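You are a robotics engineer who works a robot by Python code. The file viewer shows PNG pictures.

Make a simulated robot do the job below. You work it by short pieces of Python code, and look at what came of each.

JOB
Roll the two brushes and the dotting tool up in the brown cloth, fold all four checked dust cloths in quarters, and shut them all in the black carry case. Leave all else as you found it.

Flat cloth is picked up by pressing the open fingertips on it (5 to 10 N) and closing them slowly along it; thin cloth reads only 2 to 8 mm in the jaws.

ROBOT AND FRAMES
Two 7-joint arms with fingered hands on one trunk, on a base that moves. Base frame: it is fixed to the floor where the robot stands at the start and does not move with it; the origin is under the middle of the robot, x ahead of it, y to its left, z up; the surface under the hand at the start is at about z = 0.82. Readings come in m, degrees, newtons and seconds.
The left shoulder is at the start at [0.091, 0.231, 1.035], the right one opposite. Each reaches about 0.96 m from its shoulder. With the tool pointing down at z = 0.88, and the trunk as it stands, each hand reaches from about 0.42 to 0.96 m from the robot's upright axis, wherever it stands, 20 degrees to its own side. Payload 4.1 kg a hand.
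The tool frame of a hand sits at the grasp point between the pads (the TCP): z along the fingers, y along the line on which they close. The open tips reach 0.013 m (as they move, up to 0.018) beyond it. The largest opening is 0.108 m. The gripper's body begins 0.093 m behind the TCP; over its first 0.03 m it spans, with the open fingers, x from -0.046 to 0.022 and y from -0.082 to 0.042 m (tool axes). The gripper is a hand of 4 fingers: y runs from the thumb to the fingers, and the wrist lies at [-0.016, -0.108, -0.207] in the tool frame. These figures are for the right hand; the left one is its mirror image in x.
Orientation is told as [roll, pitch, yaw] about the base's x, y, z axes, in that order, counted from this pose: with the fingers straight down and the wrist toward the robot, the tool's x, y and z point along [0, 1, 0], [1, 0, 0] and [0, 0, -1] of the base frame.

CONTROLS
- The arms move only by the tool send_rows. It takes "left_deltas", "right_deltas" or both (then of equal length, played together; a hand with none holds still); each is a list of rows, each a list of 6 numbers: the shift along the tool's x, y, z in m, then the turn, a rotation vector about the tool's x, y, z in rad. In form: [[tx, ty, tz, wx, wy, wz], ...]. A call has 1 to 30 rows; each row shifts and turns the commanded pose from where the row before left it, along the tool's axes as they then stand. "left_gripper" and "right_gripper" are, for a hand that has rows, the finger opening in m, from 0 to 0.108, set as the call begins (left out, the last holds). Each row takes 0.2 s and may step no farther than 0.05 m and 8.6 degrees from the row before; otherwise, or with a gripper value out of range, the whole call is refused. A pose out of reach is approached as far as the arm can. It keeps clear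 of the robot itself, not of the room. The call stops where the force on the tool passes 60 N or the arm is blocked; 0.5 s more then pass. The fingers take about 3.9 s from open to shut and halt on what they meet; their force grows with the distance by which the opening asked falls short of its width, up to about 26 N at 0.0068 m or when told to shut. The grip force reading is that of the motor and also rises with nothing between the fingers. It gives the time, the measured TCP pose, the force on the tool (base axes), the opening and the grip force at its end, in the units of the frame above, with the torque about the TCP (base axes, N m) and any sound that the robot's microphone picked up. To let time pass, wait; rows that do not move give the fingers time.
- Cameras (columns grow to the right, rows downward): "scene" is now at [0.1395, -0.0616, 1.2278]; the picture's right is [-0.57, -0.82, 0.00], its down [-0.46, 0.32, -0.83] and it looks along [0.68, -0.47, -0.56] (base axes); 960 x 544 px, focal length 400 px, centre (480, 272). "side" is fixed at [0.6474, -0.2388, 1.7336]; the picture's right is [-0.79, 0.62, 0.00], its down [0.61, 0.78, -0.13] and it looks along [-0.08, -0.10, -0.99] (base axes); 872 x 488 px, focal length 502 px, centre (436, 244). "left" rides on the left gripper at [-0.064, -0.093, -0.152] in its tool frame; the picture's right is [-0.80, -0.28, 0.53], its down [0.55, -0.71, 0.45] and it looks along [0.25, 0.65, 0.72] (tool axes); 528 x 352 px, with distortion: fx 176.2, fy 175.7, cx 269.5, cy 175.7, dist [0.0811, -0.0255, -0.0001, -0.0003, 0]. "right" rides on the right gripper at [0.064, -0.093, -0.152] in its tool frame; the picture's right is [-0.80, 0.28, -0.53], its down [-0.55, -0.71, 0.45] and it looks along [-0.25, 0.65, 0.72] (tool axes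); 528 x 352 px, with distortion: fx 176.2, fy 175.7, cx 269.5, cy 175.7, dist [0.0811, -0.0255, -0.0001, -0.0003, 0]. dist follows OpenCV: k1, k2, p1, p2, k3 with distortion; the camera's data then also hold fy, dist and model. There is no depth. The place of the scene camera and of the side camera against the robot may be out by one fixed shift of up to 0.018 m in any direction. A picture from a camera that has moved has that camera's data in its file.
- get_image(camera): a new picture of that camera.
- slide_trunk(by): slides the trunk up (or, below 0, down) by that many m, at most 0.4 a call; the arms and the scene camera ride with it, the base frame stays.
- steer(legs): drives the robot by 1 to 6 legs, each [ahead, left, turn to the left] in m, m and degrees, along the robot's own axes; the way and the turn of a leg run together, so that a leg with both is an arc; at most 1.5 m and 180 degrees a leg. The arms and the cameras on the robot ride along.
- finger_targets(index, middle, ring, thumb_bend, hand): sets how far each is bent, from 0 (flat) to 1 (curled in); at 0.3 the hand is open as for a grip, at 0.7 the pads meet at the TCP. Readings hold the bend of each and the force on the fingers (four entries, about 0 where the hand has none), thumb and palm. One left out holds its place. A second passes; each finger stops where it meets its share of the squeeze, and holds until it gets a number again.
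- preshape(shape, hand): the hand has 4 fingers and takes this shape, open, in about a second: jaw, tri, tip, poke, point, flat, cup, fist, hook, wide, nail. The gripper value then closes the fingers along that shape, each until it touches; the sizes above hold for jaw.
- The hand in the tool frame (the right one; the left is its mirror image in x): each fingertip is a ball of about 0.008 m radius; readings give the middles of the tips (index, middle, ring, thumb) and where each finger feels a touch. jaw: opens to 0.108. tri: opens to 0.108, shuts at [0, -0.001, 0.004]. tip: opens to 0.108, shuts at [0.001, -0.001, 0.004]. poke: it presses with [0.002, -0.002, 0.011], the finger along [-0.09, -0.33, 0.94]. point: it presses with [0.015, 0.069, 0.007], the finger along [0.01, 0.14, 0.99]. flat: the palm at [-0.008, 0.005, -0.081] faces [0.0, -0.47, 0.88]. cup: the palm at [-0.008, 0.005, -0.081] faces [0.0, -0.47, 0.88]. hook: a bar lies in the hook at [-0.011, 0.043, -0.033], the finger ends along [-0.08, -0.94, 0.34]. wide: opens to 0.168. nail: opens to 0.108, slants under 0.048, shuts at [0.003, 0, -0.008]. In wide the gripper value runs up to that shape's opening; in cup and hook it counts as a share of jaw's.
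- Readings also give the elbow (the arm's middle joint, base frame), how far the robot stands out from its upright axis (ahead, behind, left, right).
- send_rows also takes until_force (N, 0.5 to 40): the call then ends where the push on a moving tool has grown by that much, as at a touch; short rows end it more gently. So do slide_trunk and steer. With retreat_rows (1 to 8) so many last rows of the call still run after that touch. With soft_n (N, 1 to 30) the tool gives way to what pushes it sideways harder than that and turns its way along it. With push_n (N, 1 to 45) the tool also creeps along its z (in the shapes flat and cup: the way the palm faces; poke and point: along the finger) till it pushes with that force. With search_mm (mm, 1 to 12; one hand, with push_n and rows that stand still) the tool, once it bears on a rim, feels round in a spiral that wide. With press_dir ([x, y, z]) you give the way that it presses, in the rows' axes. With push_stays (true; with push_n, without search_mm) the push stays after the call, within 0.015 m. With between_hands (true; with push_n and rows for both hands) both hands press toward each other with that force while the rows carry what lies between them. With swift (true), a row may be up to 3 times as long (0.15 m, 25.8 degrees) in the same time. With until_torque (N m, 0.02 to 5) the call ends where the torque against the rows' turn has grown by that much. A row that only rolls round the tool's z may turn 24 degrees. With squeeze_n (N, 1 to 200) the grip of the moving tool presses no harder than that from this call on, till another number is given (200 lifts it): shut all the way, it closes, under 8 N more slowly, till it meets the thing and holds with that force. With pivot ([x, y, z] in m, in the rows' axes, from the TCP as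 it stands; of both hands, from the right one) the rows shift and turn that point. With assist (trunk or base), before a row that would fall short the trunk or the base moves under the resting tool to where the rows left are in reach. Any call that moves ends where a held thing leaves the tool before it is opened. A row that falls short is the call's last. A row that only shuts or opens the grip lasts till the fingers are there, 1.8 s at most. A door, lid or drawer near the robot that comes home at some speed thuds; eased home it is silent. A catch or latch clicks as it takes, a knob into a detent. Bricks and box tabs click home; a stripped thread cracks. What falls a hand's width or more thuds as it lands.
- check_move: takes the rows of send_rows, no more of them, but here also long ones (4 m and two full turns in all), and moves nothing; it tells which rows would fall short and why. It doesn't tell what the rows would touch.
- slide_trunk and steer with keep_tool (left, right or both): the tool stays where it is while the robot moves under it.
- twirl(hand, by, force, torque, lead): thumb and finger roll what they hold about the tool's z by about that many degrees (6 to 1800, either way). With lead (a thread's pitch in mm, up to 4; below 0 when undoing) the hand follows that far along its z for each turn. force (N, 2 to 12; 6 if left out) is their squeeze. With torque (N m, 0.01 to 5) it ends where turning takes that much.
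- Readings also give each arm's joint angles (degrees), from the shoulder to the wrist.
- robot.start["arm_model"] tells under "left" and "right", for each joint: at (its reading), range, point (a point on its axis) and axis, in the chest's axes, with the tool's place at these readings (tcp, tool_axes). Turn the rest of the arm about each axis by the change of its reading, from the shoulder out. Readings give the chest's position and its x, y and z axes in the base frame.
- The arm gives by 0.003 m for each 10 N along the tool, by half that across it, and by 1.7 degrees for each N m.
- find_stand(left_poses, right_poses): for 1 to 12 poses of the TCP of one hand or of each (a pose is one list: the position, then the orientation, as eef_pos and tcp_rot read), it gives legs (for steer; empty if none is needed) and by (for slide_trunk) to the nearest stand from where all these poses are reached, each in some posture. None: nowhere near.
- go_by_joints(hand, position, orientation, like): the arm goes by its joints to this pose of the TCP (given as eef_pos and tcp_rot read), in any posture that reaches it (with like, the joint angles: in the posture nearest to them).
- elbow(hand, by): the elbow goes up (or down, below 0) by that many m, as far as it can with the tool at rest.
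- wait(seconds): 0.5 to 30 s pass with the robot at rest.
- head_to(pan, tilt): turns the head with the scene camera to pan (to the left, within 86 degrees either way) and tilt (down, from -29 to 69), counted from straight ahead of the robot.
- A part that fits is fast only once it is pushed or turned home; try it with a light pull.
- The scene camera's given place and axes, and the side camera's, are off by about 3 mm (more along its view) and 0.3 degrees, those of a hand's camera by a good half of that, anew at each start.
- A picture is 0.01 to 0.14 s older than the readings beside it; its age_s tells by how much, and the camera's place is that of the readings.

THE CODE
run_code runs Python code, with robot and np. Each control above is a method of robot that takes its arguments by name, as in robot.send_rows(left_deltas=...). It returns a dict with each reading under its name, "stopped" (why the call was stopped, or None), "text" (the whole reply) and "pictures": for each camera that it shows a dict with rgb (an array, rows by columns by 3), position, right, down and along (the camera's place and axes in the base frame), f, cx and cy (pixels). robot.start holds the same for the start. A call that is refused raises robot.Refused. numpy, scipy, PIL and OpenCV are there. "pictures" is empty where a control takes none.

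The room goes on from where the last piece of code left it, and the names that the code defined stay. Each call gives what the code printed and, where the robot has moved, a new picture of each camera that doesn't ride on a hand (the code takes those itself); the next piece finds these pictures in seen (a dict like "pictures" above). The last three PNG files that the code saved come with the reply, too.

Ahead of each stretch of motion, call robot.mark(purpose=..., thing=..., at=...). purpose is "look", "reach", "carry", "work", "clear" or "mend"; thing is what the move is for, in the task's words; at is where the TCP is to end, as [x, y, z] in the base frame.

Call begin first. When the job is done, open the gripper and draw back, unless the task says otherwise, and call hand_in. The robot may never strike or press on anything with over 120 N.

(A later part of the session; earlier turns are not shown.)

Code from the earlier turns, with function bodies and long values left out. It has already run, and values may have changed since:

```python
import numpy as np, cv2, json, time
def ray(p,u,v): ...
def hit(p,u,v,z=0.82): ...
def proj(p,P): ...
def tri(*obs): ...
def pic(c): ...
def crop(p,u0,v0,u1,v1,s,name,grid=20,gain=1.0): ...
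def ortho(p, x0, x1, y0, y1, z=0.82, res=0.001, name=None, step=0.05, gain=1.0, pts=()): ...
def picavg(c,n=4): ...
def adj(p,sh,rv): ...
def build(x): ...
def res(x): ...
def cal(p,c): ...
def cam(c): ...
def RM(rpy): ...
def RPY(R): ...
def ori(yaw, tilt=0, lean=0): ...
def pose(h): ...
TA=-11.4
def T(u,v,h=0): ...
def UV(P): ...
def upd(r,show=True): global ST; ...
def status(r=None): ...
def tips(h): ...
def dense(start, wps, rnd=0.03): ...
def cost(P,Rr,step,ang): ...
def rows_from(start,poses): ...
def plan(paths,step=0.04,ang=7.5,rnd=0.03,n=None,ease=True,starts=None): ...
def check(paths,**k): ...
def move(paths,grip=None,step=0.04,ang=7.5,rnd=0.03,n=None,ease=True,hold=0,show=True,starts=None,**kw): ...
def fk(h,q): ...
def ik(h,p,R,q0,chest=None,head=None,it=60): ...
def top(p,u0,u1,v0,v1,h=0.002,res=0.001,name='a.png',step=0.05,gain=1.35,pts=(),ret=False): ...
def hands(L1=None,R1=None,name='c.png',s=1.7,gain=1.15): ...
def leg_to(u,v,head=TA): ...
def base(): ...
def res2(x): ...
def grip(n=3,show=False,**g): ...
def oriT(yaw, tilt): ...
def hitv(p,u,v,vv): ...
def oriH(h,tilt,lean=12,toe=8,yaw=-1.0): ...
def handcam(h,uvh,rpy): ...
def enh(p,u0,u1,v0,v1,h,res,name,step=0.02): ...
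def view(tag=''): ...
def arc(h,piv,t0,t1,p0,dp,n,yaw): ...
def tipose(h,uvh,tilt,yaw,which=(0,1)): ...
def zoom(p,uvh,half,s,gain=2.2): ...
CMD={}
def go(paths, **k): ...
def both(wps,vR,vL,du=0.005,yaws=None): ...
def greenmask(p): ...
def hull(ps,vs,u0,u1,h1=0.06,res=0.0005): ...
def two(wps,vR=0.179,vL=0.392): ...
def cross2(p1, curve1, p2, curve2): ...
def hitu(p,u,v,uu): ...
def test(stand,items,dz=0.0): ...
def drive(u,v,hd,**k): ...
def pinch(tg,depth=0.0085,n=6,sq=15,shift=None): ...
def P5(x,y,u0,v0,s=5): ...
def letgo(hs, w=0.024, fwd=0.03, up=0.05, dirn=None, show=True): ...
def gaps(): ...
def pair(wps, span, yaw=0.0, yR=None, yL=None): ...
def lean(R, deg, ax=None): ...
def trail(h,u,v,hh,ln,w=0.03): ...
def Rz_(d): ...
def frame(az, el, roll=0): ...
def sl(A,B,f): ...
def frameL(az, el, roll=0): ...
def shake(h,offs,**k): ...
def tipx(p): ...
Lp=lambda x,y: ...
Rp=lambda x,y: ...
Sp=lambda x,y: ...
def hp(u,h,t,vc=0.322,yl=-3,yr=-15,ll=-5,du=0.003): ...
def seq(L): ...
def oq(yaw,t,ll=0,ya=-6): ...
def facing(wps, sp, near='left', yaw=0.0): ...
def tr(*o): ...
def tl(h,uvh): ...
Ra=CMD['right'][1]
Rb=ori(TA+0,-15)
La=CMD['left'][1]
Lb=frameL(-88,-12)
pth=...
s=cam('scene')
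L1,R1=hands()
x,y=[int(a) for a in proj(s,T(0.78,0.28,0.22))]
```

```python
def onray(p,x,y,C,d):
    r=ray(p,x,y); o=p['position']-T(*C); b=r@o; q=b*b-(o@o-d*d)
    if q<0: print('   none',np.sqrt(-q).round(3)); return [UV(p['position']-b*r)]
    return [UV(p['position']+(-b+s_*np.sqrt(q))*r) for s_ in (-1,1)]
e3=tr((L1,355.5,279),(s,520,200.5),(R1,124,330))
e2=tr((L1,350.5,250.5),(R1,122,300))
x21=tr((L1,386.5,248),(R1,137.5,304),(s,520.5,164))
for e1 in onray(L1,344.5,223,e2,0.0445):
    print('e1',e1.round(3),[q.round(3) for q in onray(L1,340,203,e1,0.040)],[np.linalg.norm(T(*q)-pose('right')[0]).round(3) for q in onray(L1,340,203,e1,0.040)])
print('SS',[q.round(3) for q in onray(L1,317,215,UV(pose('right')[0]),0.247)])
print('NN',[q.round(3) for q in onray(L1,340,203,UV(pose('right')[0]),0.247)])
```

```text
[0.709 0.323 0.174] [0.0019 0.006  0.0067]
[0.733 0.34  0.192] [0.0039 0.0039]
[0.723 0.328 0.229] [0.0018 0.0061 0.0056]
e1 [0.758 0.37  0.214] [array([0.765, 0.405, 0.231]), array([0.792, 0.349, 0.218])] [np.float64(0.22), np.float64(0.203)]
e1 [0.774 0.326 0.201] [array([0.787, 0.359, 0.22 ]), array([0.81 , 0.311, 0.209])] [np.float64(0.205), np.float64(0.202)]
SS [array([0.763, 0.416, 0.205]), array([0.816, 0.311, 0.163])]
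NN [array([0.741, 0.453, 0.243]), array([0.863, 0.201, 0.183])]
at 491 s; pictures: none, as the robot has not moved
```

```python
p0=CMD['right'][0]
pth={'right':[(T(0.783,0.277,0.408),ori(TA+35,-15)),(T(0.787,0.284,0.412),ori(TA+70,-15)),(T(0.79,0.29,0.415),ori(TA+105,-15))]}
t=check(pth)['text']; print(t[:200])
test((0.069,0.3,0.3),[('right',(0.79,0.29,0.415),ori(TA+105,-15))])
if 'every row' in t:
    robot.mark(purpose='work',thing='red checked dust cloth',at=list(T(0.79,0.29,0.415)))
    go(pth,ang=5)
    upd(robot.wait(seconds=2.5),show=False)
    s=cam('scene'); L1,R1=hands()
    x,y=[int(a) for a in proj(s,T(0.78,0.29,0.22))]
    crop(s,x-80,max(0,y-110),x+80,y+100,5,'a.png',gain=1.7)
```

```text
15 rows: every row is in reach
right fingertips at the last pose, as now bent (base frame): [[0.823, 0.132, 1.232], [0.841, 0.129, 1.232], [0.858, 0.13, 1.236], [0.831, 0.12, 1.229]]
every row is in reach
right fingertips at the last pose, as now bent (base frame): [[0.823, 0.132, 1.232], [0.841, 0.129, 1.232], [0.858, 0.13, 1.236], [0.831, 0.12, 1.229]]
   r (0.79, 0.29, 0.415) [95, 28, -35, 45, 116, -98, -55] err 0.000 margin 17 elbow [0.54 0.04 0.47]
t 497.9 stopped: None
  l uvh [0.7731 0.459  0.1804] rpy [-77.8, -0.2, -9.3] F [2.2, 3.4, -2.6] w 0.0549 g 0.1 ff [0.0, 0.0, 0.0, 0.0, 0.0, 0.0]
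  r uvh [0.7899 0.2904 0.4144] rpy [0.1, -14.9, 93.8] F [4.7, -0.4, -2.6] w 0.0 g 14.5 ff [0.1, 0.0, 0.0, 0.1, 0.0, 0.0]
  > right joints allow a turn about the tool's z of: [190.0, 0.0]
at 501 s; pictures: scene, side, c.png, a.png
```

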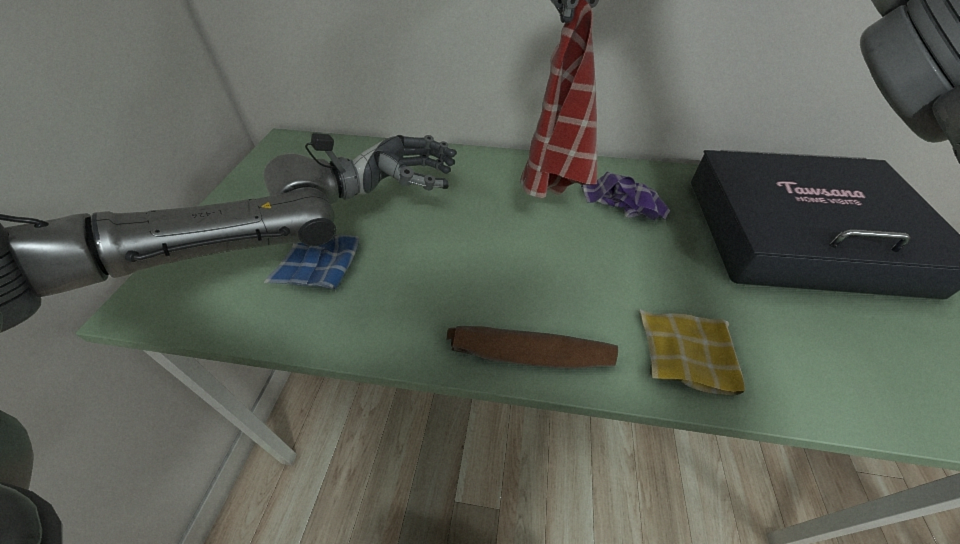

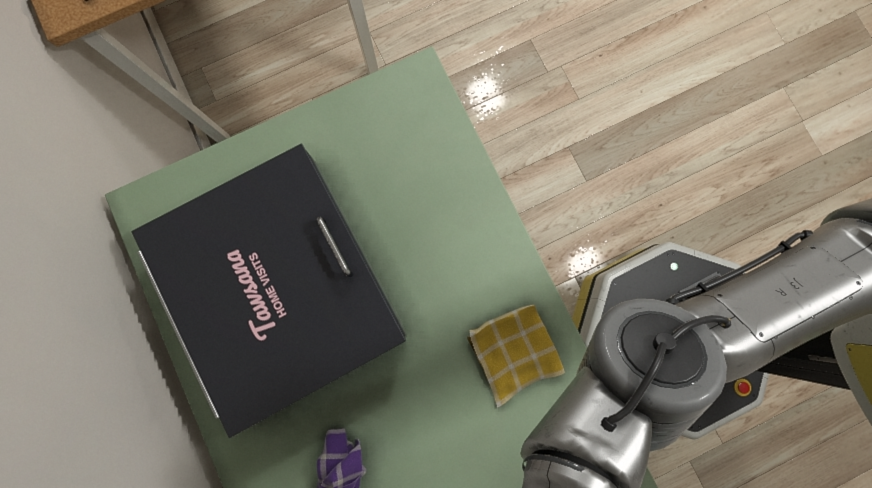

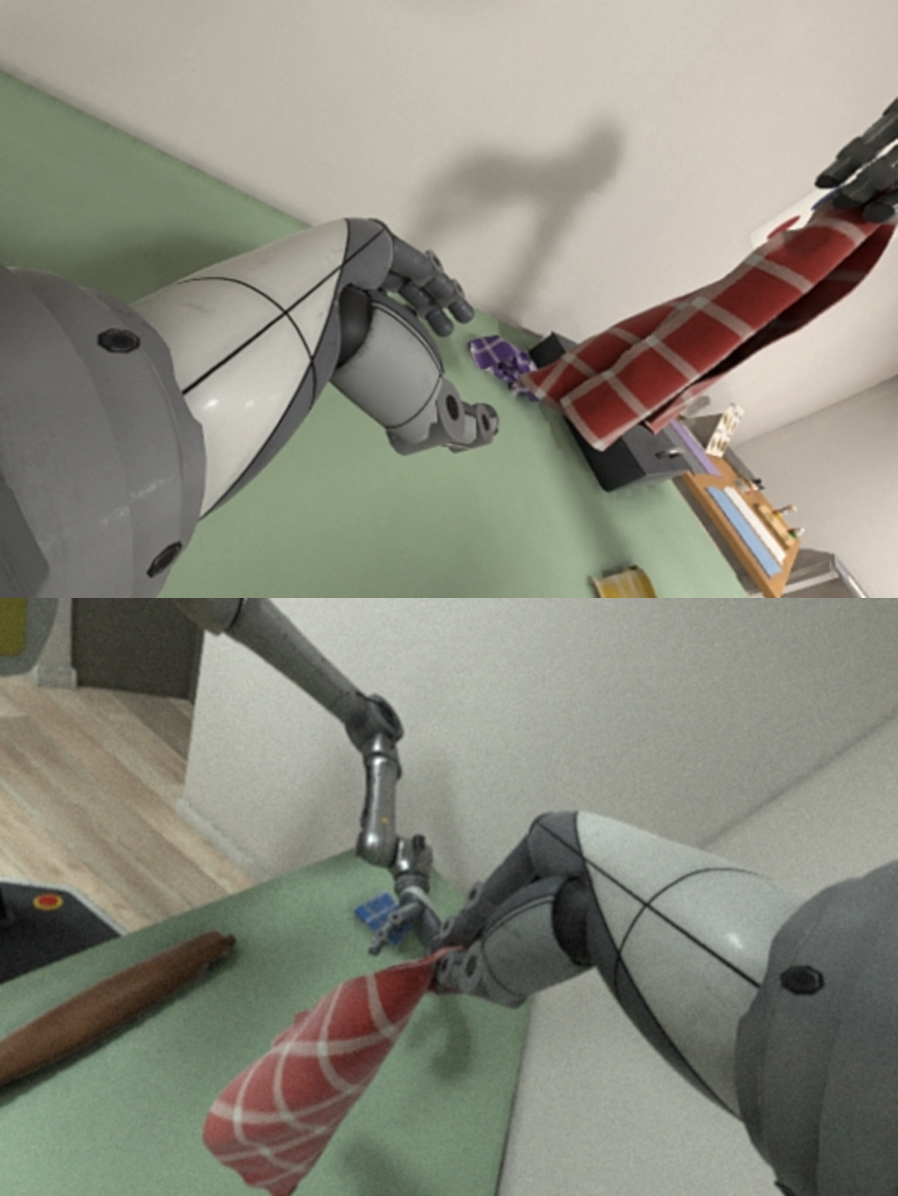

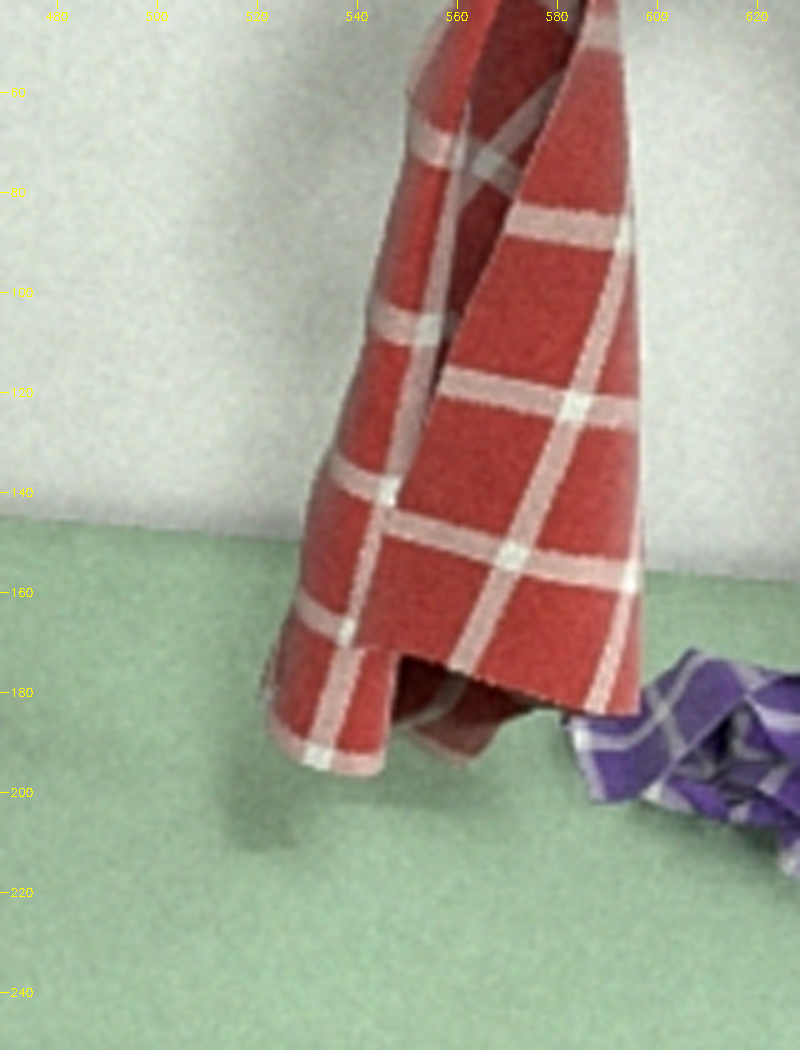

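```python
s=cam('scene'); L1=cam('left'); R1=cam('right')
crop(L1,300,150,450,280,7,'a.png',grid=10,gain=1.5)
crop(s,510,100,610,210,9,'b.png',grid=10,gain=1.7)
crop(R1,105,200,265,352,6,'c.png',grid=10,gain=1.2)
```

```text
at 501 s; pictures: a.png, b.png, c.png
```

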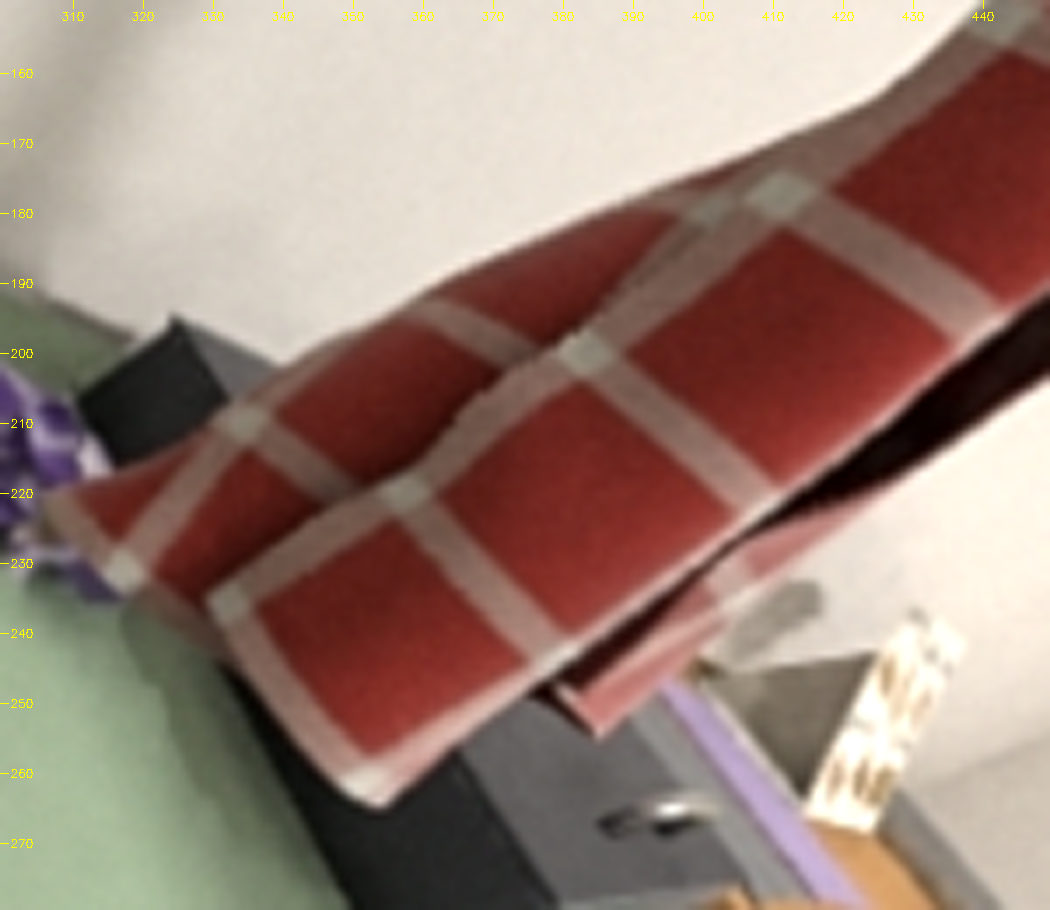

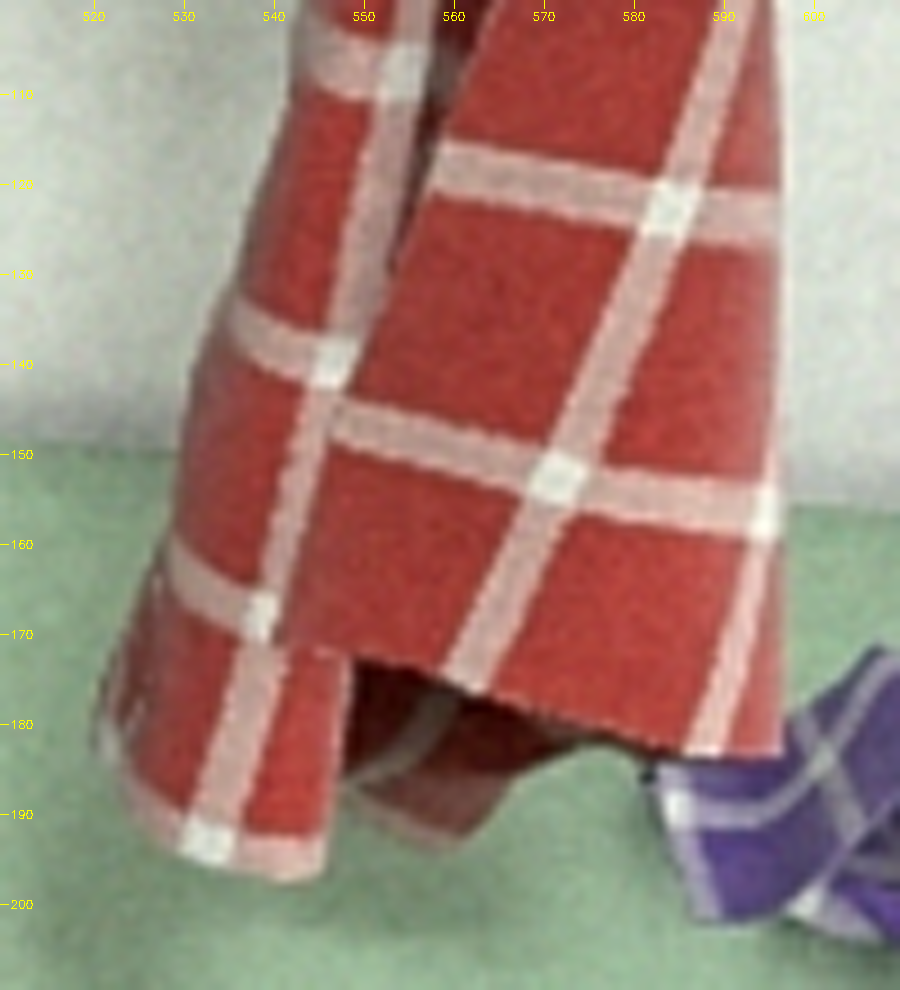

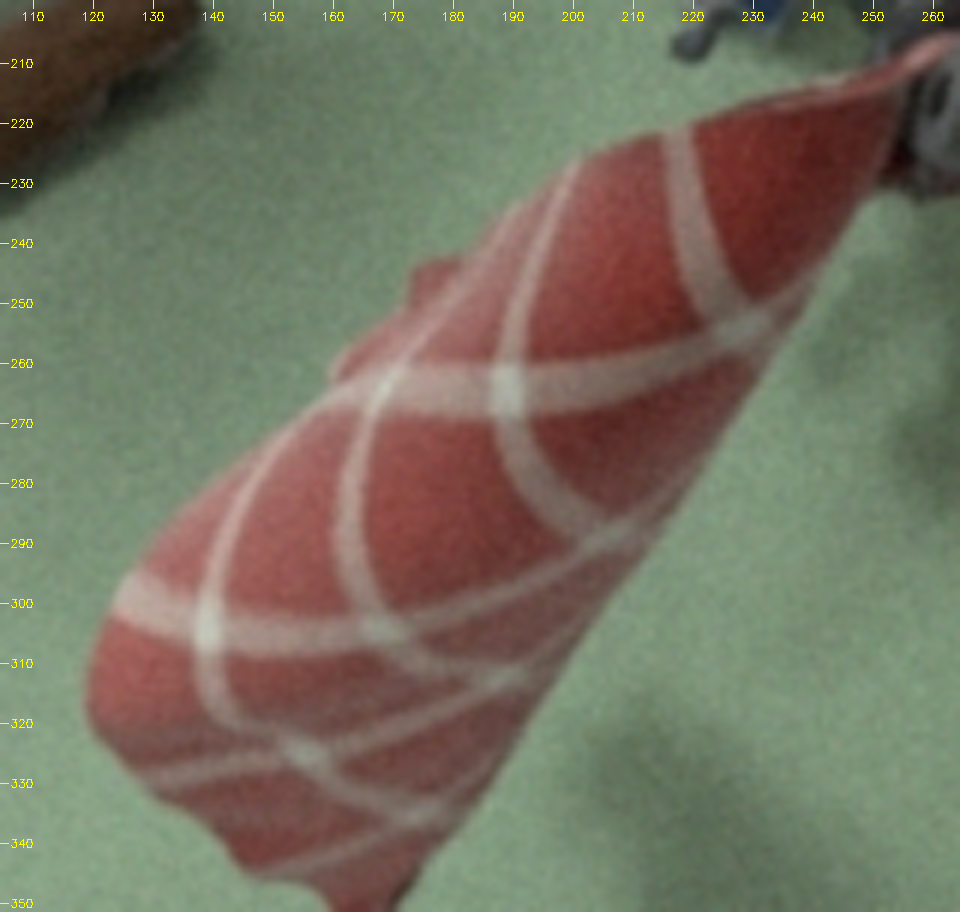

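```python
print('SS'); ss=tr((L1,332,236),(s,521.5,182))
print('S flute'); sf=tr((L1,352,262),(s,532.5,193.5))
print('S flute up1'); tr((L1,378.5,243.5),(s,538.5,168))
print('S edge up1'); tr((L1,357.5,219.5),(s,528.5,160))
print('S edge up2'); tr((L1,383,200),(s,536,134))
print('e2'); e2=tr((L1,385,254.5),(s,588,183),(R1,123.5,299.5))
print('e1'); e1=tr((L1,379.5,248.5),(s,561.5,176))
print('NN',[q.round(3) for q in onray(s,539.5,170,e1,0.040)], proj(L1,T(*onray(s,539.5,170,e1,0.040)[-1])))
print('x'); tr((L1,403,235),(s,571,152.5))
print('bottom',tr((L1,307,221),(s,548,187)))
```

```text
SS
[0.765 0.329 0.174] [0.0028 0.0028]
S flute
[0.731 0.31  0.176] [0.0004 0.0004]
S flute up1
[0.737 0.306 0.219] [0.0002 0.0002]
S edge up1
[0.769 0.322 0.215] [0.0038 0.0038]
S edge up2
[0.776 0.316 0.257] [0.0039 0.0039]
e2
[0.738 0.226 0.2  ] [0.0013 0.0017 0.0014]
e1
[0.739 0.269 0.208] [0.0009 0.0009]
NN [array([0.726, 0.304, 0.223]), array([0.759, 0.303, 0.201])] [357.2268 235.4741]
x
[0.743 0.262 0.246] [0.0002 0.0002]
[0.831 0.281 0.122] [0.0044 0.0044]
bottom [0.8306 0.2808 0.1225]
at 501 s; pictures: none, as the robot has not moved
```

```python
test((0.069,0.3,0.3),[('right',(0.79,0.29,0.415),ori(TA+y,t,l)) for y,t,l in ((105,-45,0),(95,-45,-20),(90,-50,-35),(80,-45,-30),(90,-60,0),(70,-50,-40))])
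for y,t,l in ((105,-45,0),(95,-45,-20),(90,-50,-35)):
    print(check({'right':[(T(0.79,0.29,0.415),ori(TA+y,t,l))]})['text'][:100].split('\n')[0])
```

```text
r (0.79, 0.29, 0.415) [79, 24, -7, 49, 116, -95, -54] err 0.000 margin 20 elbow [0.55 0.02 0.37]
   r (0.79, 0.29, 0.415) [62, 30, -11, 91, 99, -64, -40] err 0.000 margin 51 elbow [ 0.51 -0.05  0.27]
   r (0.79, 0.29, 0.415) [68, 55, -51, 109, 73, -11, -7] err 0.000 margin 35 elbow [ 0.47 -0.17  0.36]
   r (0.79, 0.29, 0.415) [67, 53, -48, 110, 55, -23, 11] err 0.000 margin 33 elbow [ 0.47 -0.16  0.35]
   r (0.79, 0.29, 0.415) [62, 20, 4, 76, 108, -76, -43] err 0.000 margin 39 elbow [0.52 0.01 0.25]
   r (0.79, 0.29, 0.415) [57, 40, -40, 115, 13, -41, 30] err 0.000 margin 28 elbow [ 0.48 -0.11  0.25]
6 rows: every row is in reach
right fingertips at the last pose, as now bent (base frame): [[0.824, 0.134, 1.235], [0.842, 0.132, 1.234], [0.859, 0.13, 1.236], [0.831, 0.125, 1.226]]
every row is in reach
7 rows: every row is in reach
right fingertips at the last pose, as now bent (base frame): [[0.827, 0.137, 1.233], [0.843, 0.128, 1.236], [0.856, 0.119, 1.243], [0.832, 0.125, 1.227]]
every row is in reach
9 rows: every row is in reach
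right fingertips at the last pose, as now bent (base frame): [[0.83, 0.138, 1.233], [0.842, 0.125, 1.238], [0.851, 0.113, 1.246], [0.833, 0.125, 1.226]]
every row is in reach
at 501 s; pictures: scene, side
```

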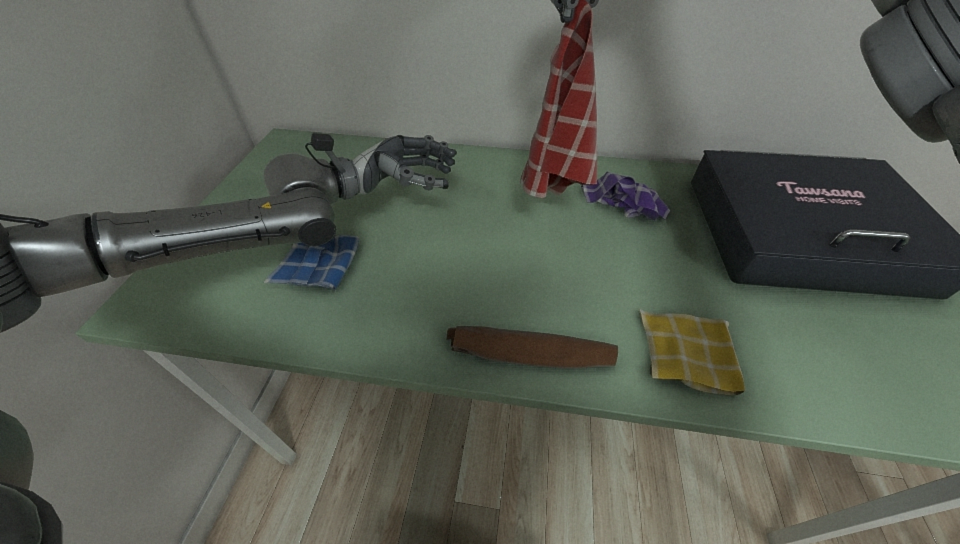

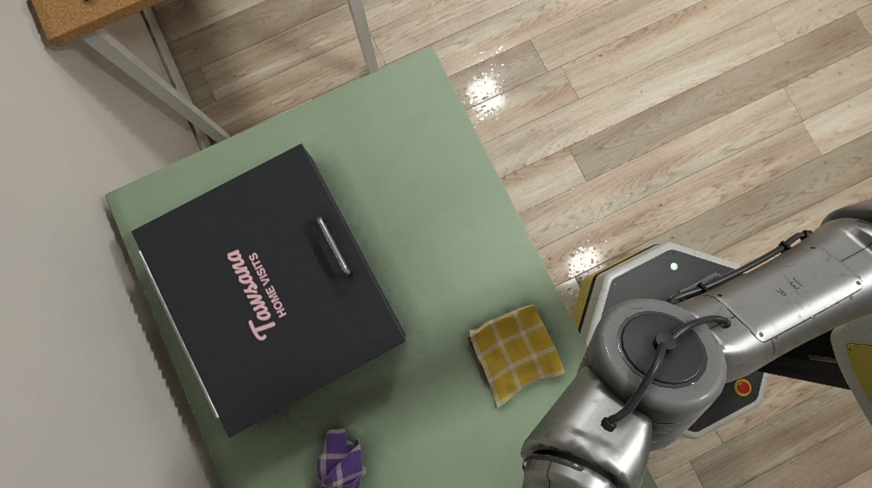

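```python
robot.mark(purpose='work',thing='red checked dust cloth',at=list(T(0.79,0.29,0.415)))
go({'right':[(T(0.79,0.29,0.415),ori(TA+92,-45,-38))]},ang=5)
upd(robot.wait(seconds=2.0),show=False)
s=cam('scene'); L1,R1=hands()
x,y=[int(a) for a in proj(s,T(0.78,0.29,0.22))]
crop(s,x-80,max(0,y-130),x+80,y+80,5,'a.png',gain=1.7)
```

```text
t 504.8 stopped: None
  l uvh [0.773  0.4585 0.1803] rpy [-77.8, -0.2, -9.3] F [2.4, 4.0, -2.5] w 0.0549 g 0.0 ff [0.0, 0.1, 0.0, 0.1, 0.0, 0.0]
  r uvh [0.7895 0.2903 0.4142] rpy [-37.8, -45.0, 80.7] F [4.0, -2.1, -2.9] w 0.0 g 15.3 ff [0.0, 0.0, 0.0, 0.0, 0.0, 0.1]
  > right joints allow a turn about the tool's z of: [0.0, 0.0]
at 508 s; pictures: scene, side, c.png, a.png
```

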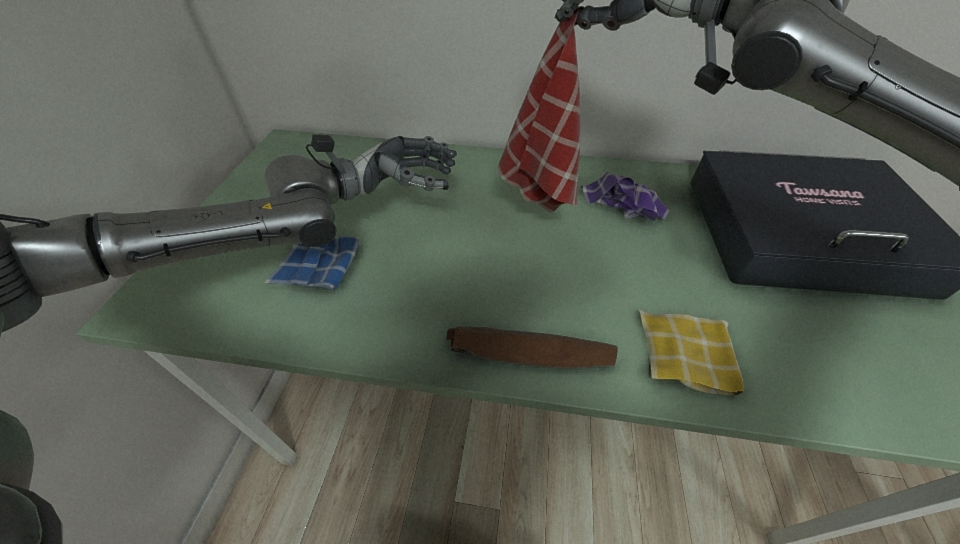

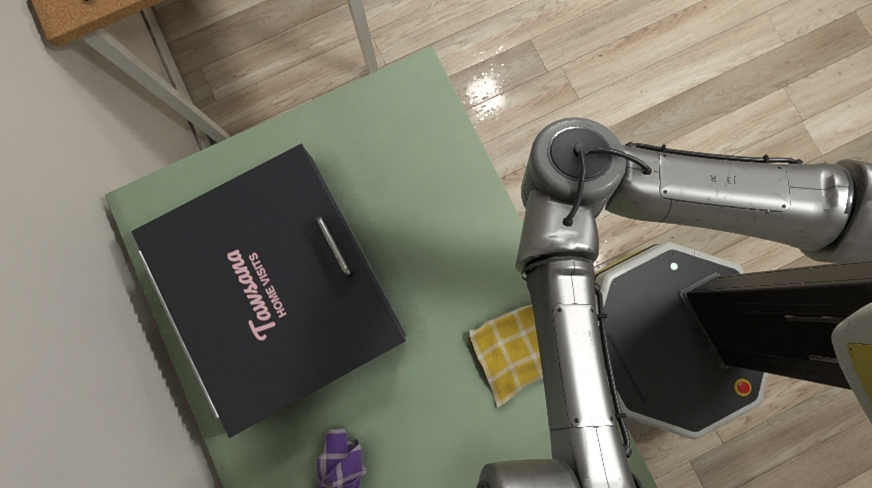

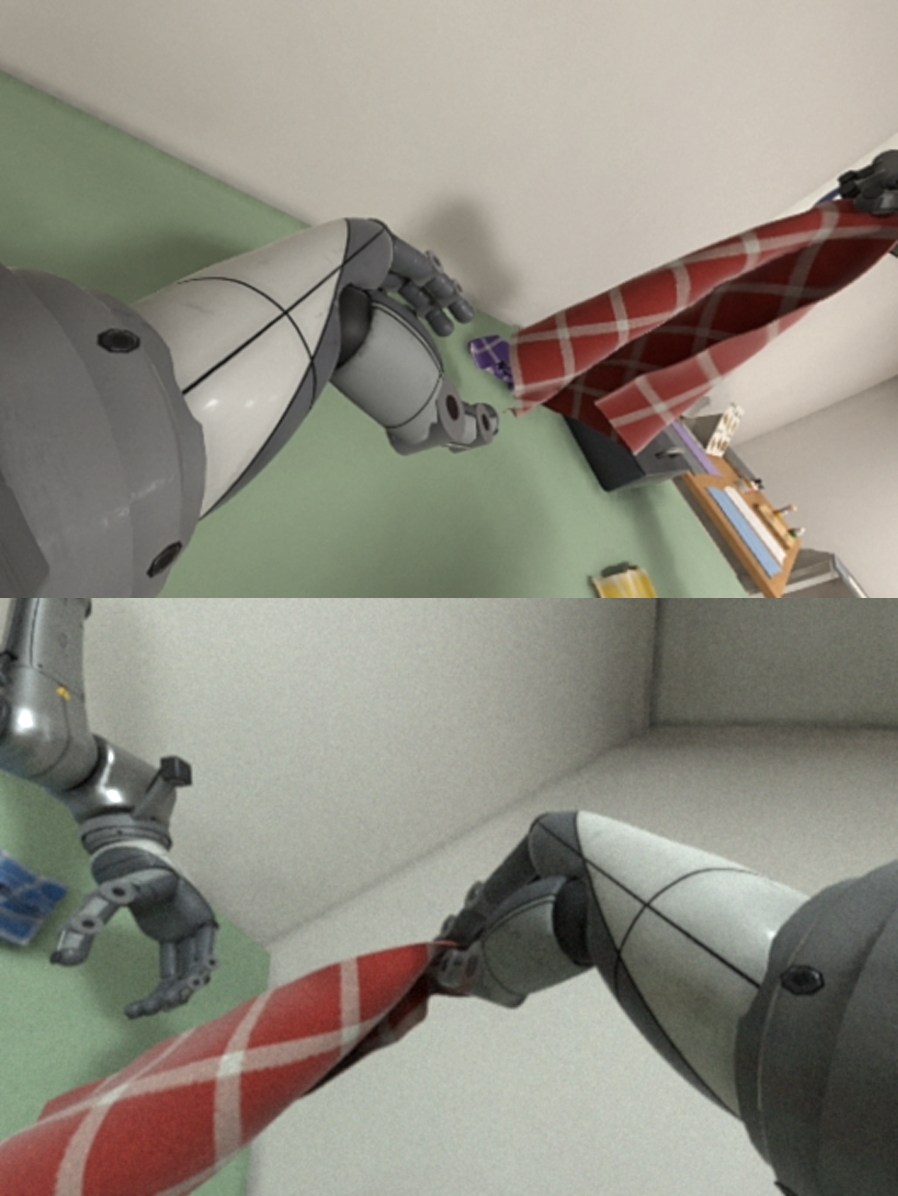

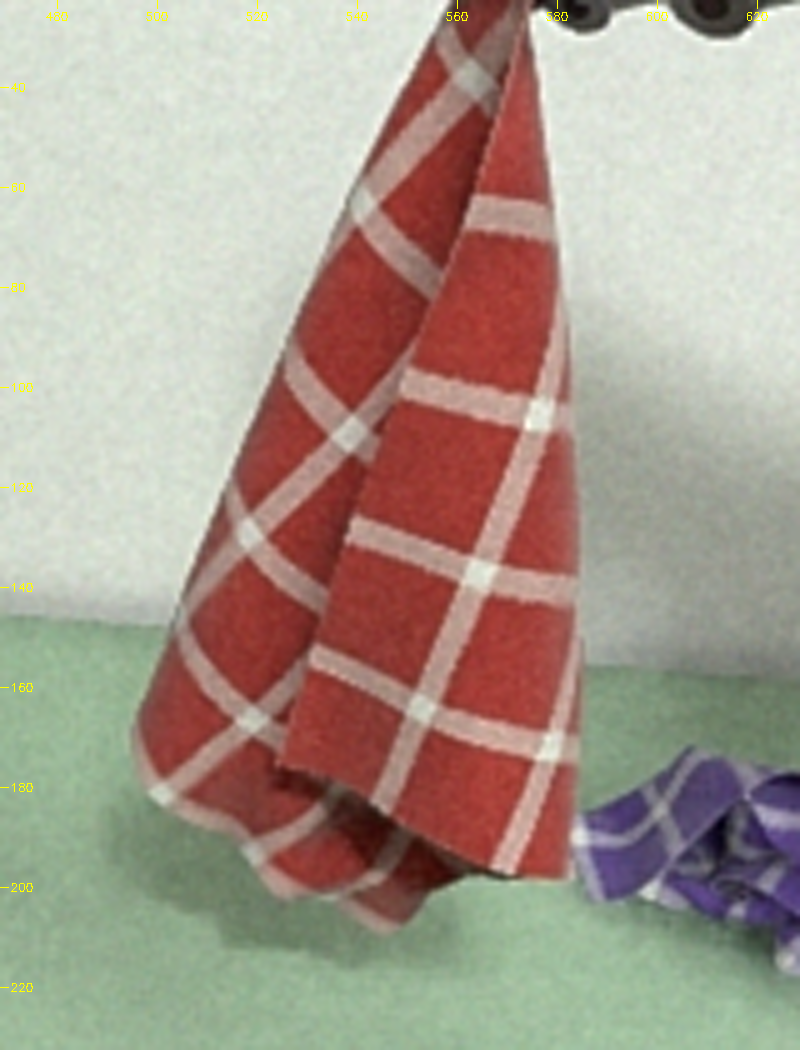

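```python
s=cam('scene'); L1=cam('left')
crop(L1,290,170,430,280,7,'a.png',grid=10,gain=1.4)
crop(s,490,110,590,215,9,'b.png',grid=10,gain=1.7)
```

```text
at 508 s; pictures: a.png, b.png
```

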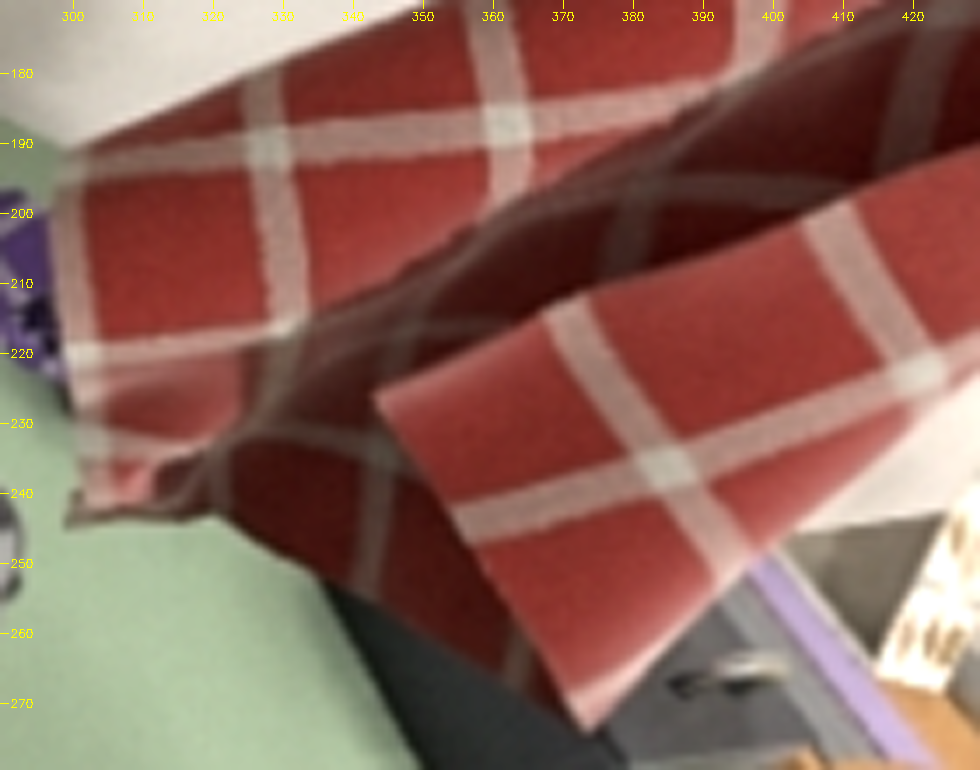

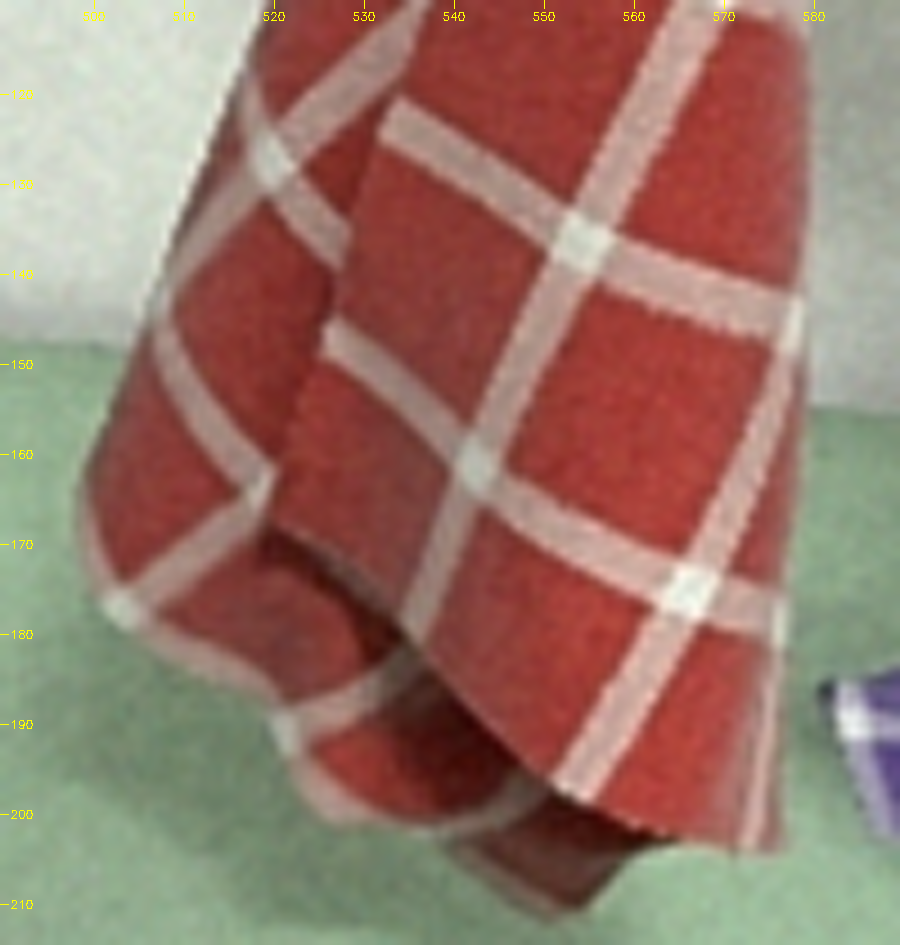

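```python
print('NN'); nn=tr((L1,343,226.5),(s,518.5,168))
print('up1'); tr((L1,370.5,213),(s,526,146.5))
print('e1'); tr((L1,355.5,244.5),(s,535.5,179.5))
print('x'); tr((L1,385,236.5),(s,542,161.5))
print('Sflank'); tr((L1,301,220),(s,503,177.5)); tr((L1,330,216.5),(s,518,163.5))
upd(robot.wait(seconds=2.5),show=False)
s=cam('scene'); L1=cam('left')
crop(L1,290,170,430,280,7,'a.png',grid=10,gain=1.4)
crop(s,490,110,590,215,9,'b.png',grid=10,gain=1.7)
```

```text
NN
[0.767 0.336 0.199] [0.0011 0.0011]
up1
[0.767 0.327 0.238] [0.0007 0.0007]
e1
[0.748 0.307 0.192] [0.0005 0.0005]
x
[0.741 0.301 0.23 ] [0.0006 0.0006]
Sflank
[0.797 0.362 0.156] [0.0011 0.0011]
[0.788 0.338 0.192] [0. 0.]
at 511 s; pictures: scene, side, a.png, b.png
```

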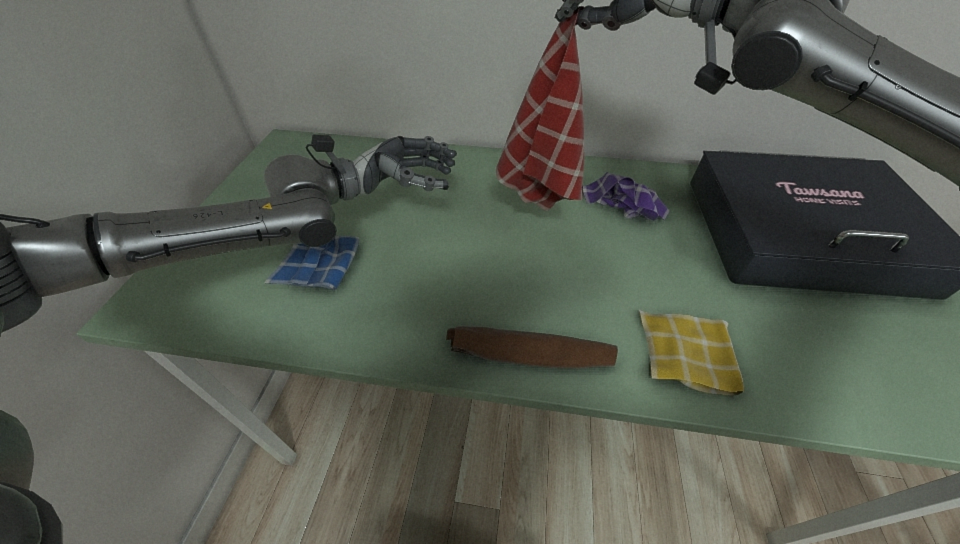

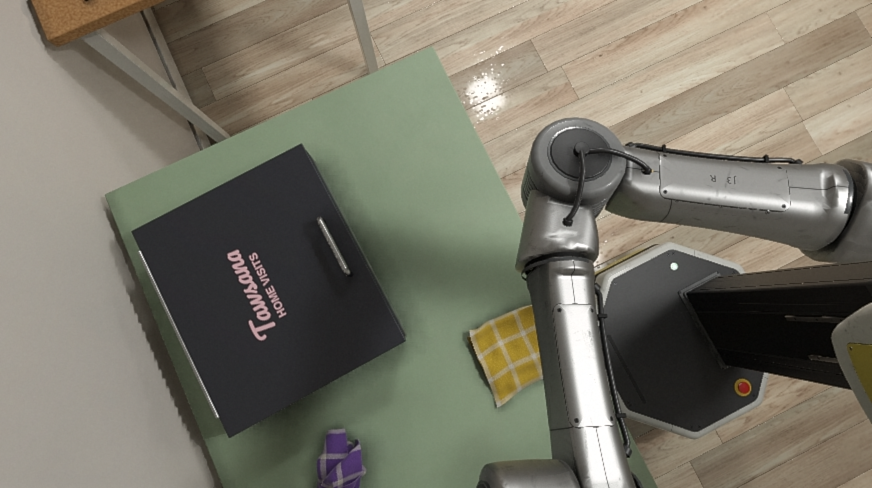

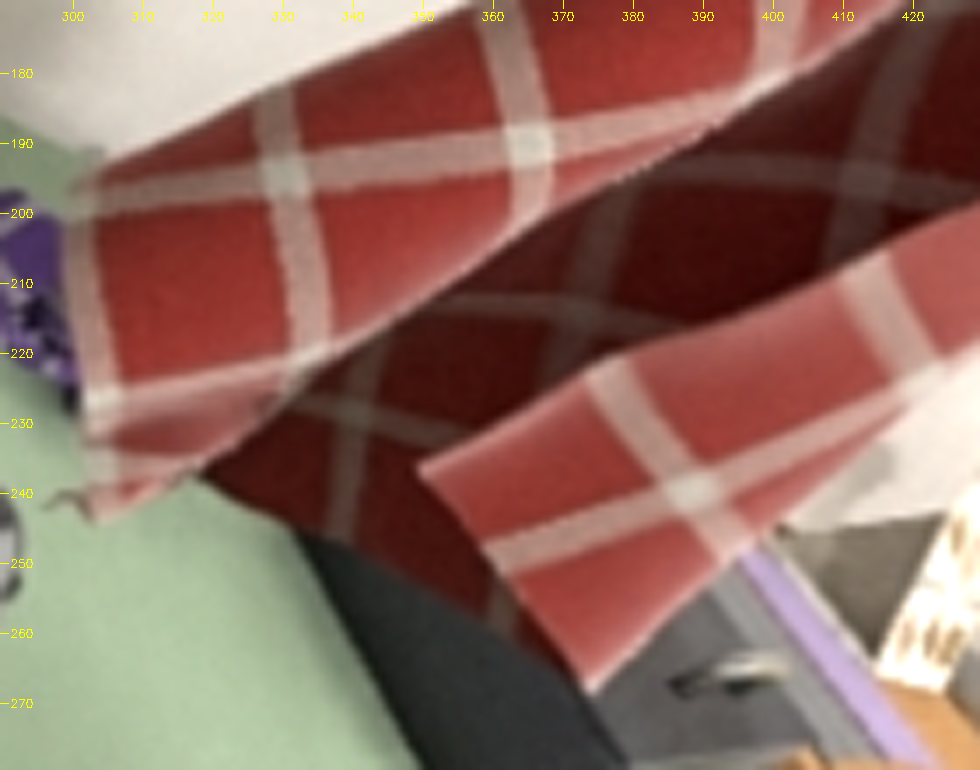

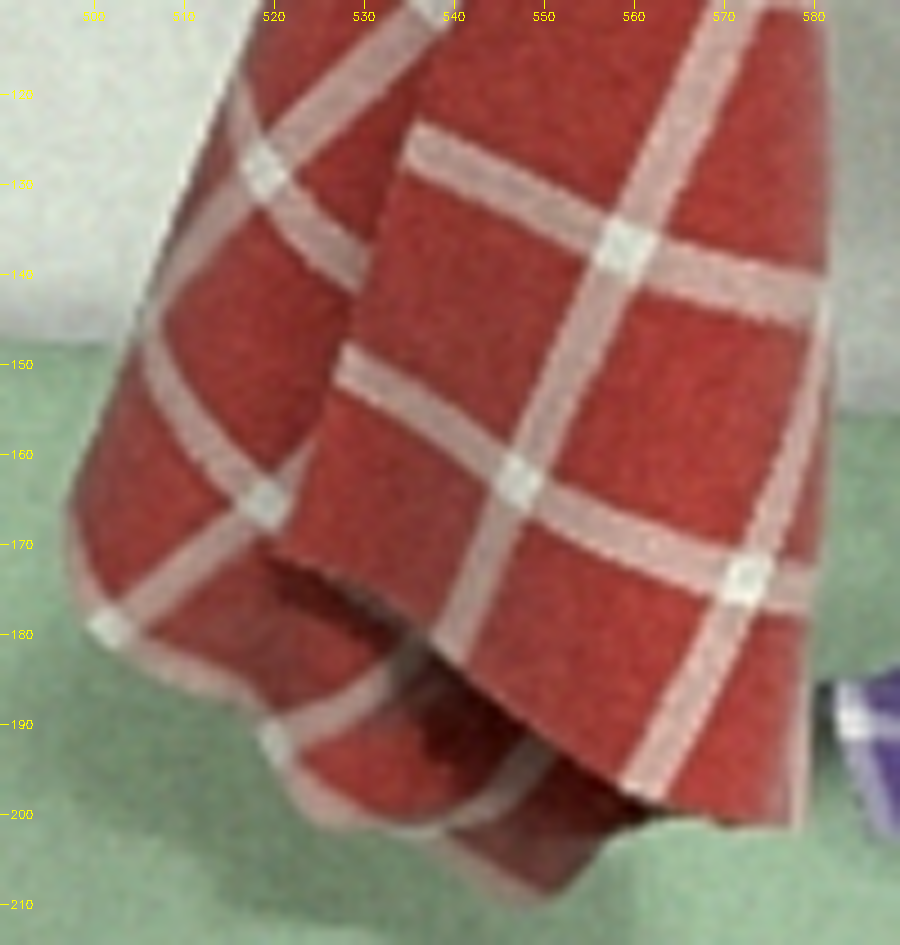

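```python
Lc=frameL(-92,-10)
pth={'left':[(T(0.744,0.385,0.212),Lc),(T(0.744,0.35,0.215),Lc),(T(0.746,0.314,0.215),Lc)]}
print(check(pth)['text'][:40])
robot.mark(purpose='reach',thing='red checked dust cloth',at=list(T(0.746,0.314,0.215)))
go(pth,grip={'left':0.042},step=0.015,ang=5,rnd=0.02)
s=cam('scene'); L1=cam('left')
crop(L1,200,130,380,290,5,'a.png',grid=10,gain=1.4)
crop(s,470,110,590,215,8,'b.png',grid=10,gain=1.7)
```

```text
5 rows: every row is in reach
left fingertips at the last pose, as now bent (base frame): [[0.825, 0.147, 1.044], [0.826, 0.15, 1.026], [0.828, 0.157, 1.008], [0.757, 0.166, 1.032]]
every row is in reach
left fingertips at
t 515.1 stopped: None
  l uvh [0.7437 0.3125 0.2163] rpy [-79.6, -0.1, -13.1] F [2.3, 4.7, -1.8] w 0.044 g 0.0 ff [0.0, 0.0, 0.1, 0.1, 0.1, 0.1]
  r uvh [0.7901 0.2897 0.4143] rpy [-37.8, -45.1, 80.7] F [3.6, -1.3, -3.0] w 0.0 g 15.3 ff [0.0, 0.0, 0.0, 0.0, 0.1, 0.0]
  > left joints allow a turn about the tool's z of: [360.0, -170.0]
at 516 s; pictures: scene, side, a.png, b.png
```

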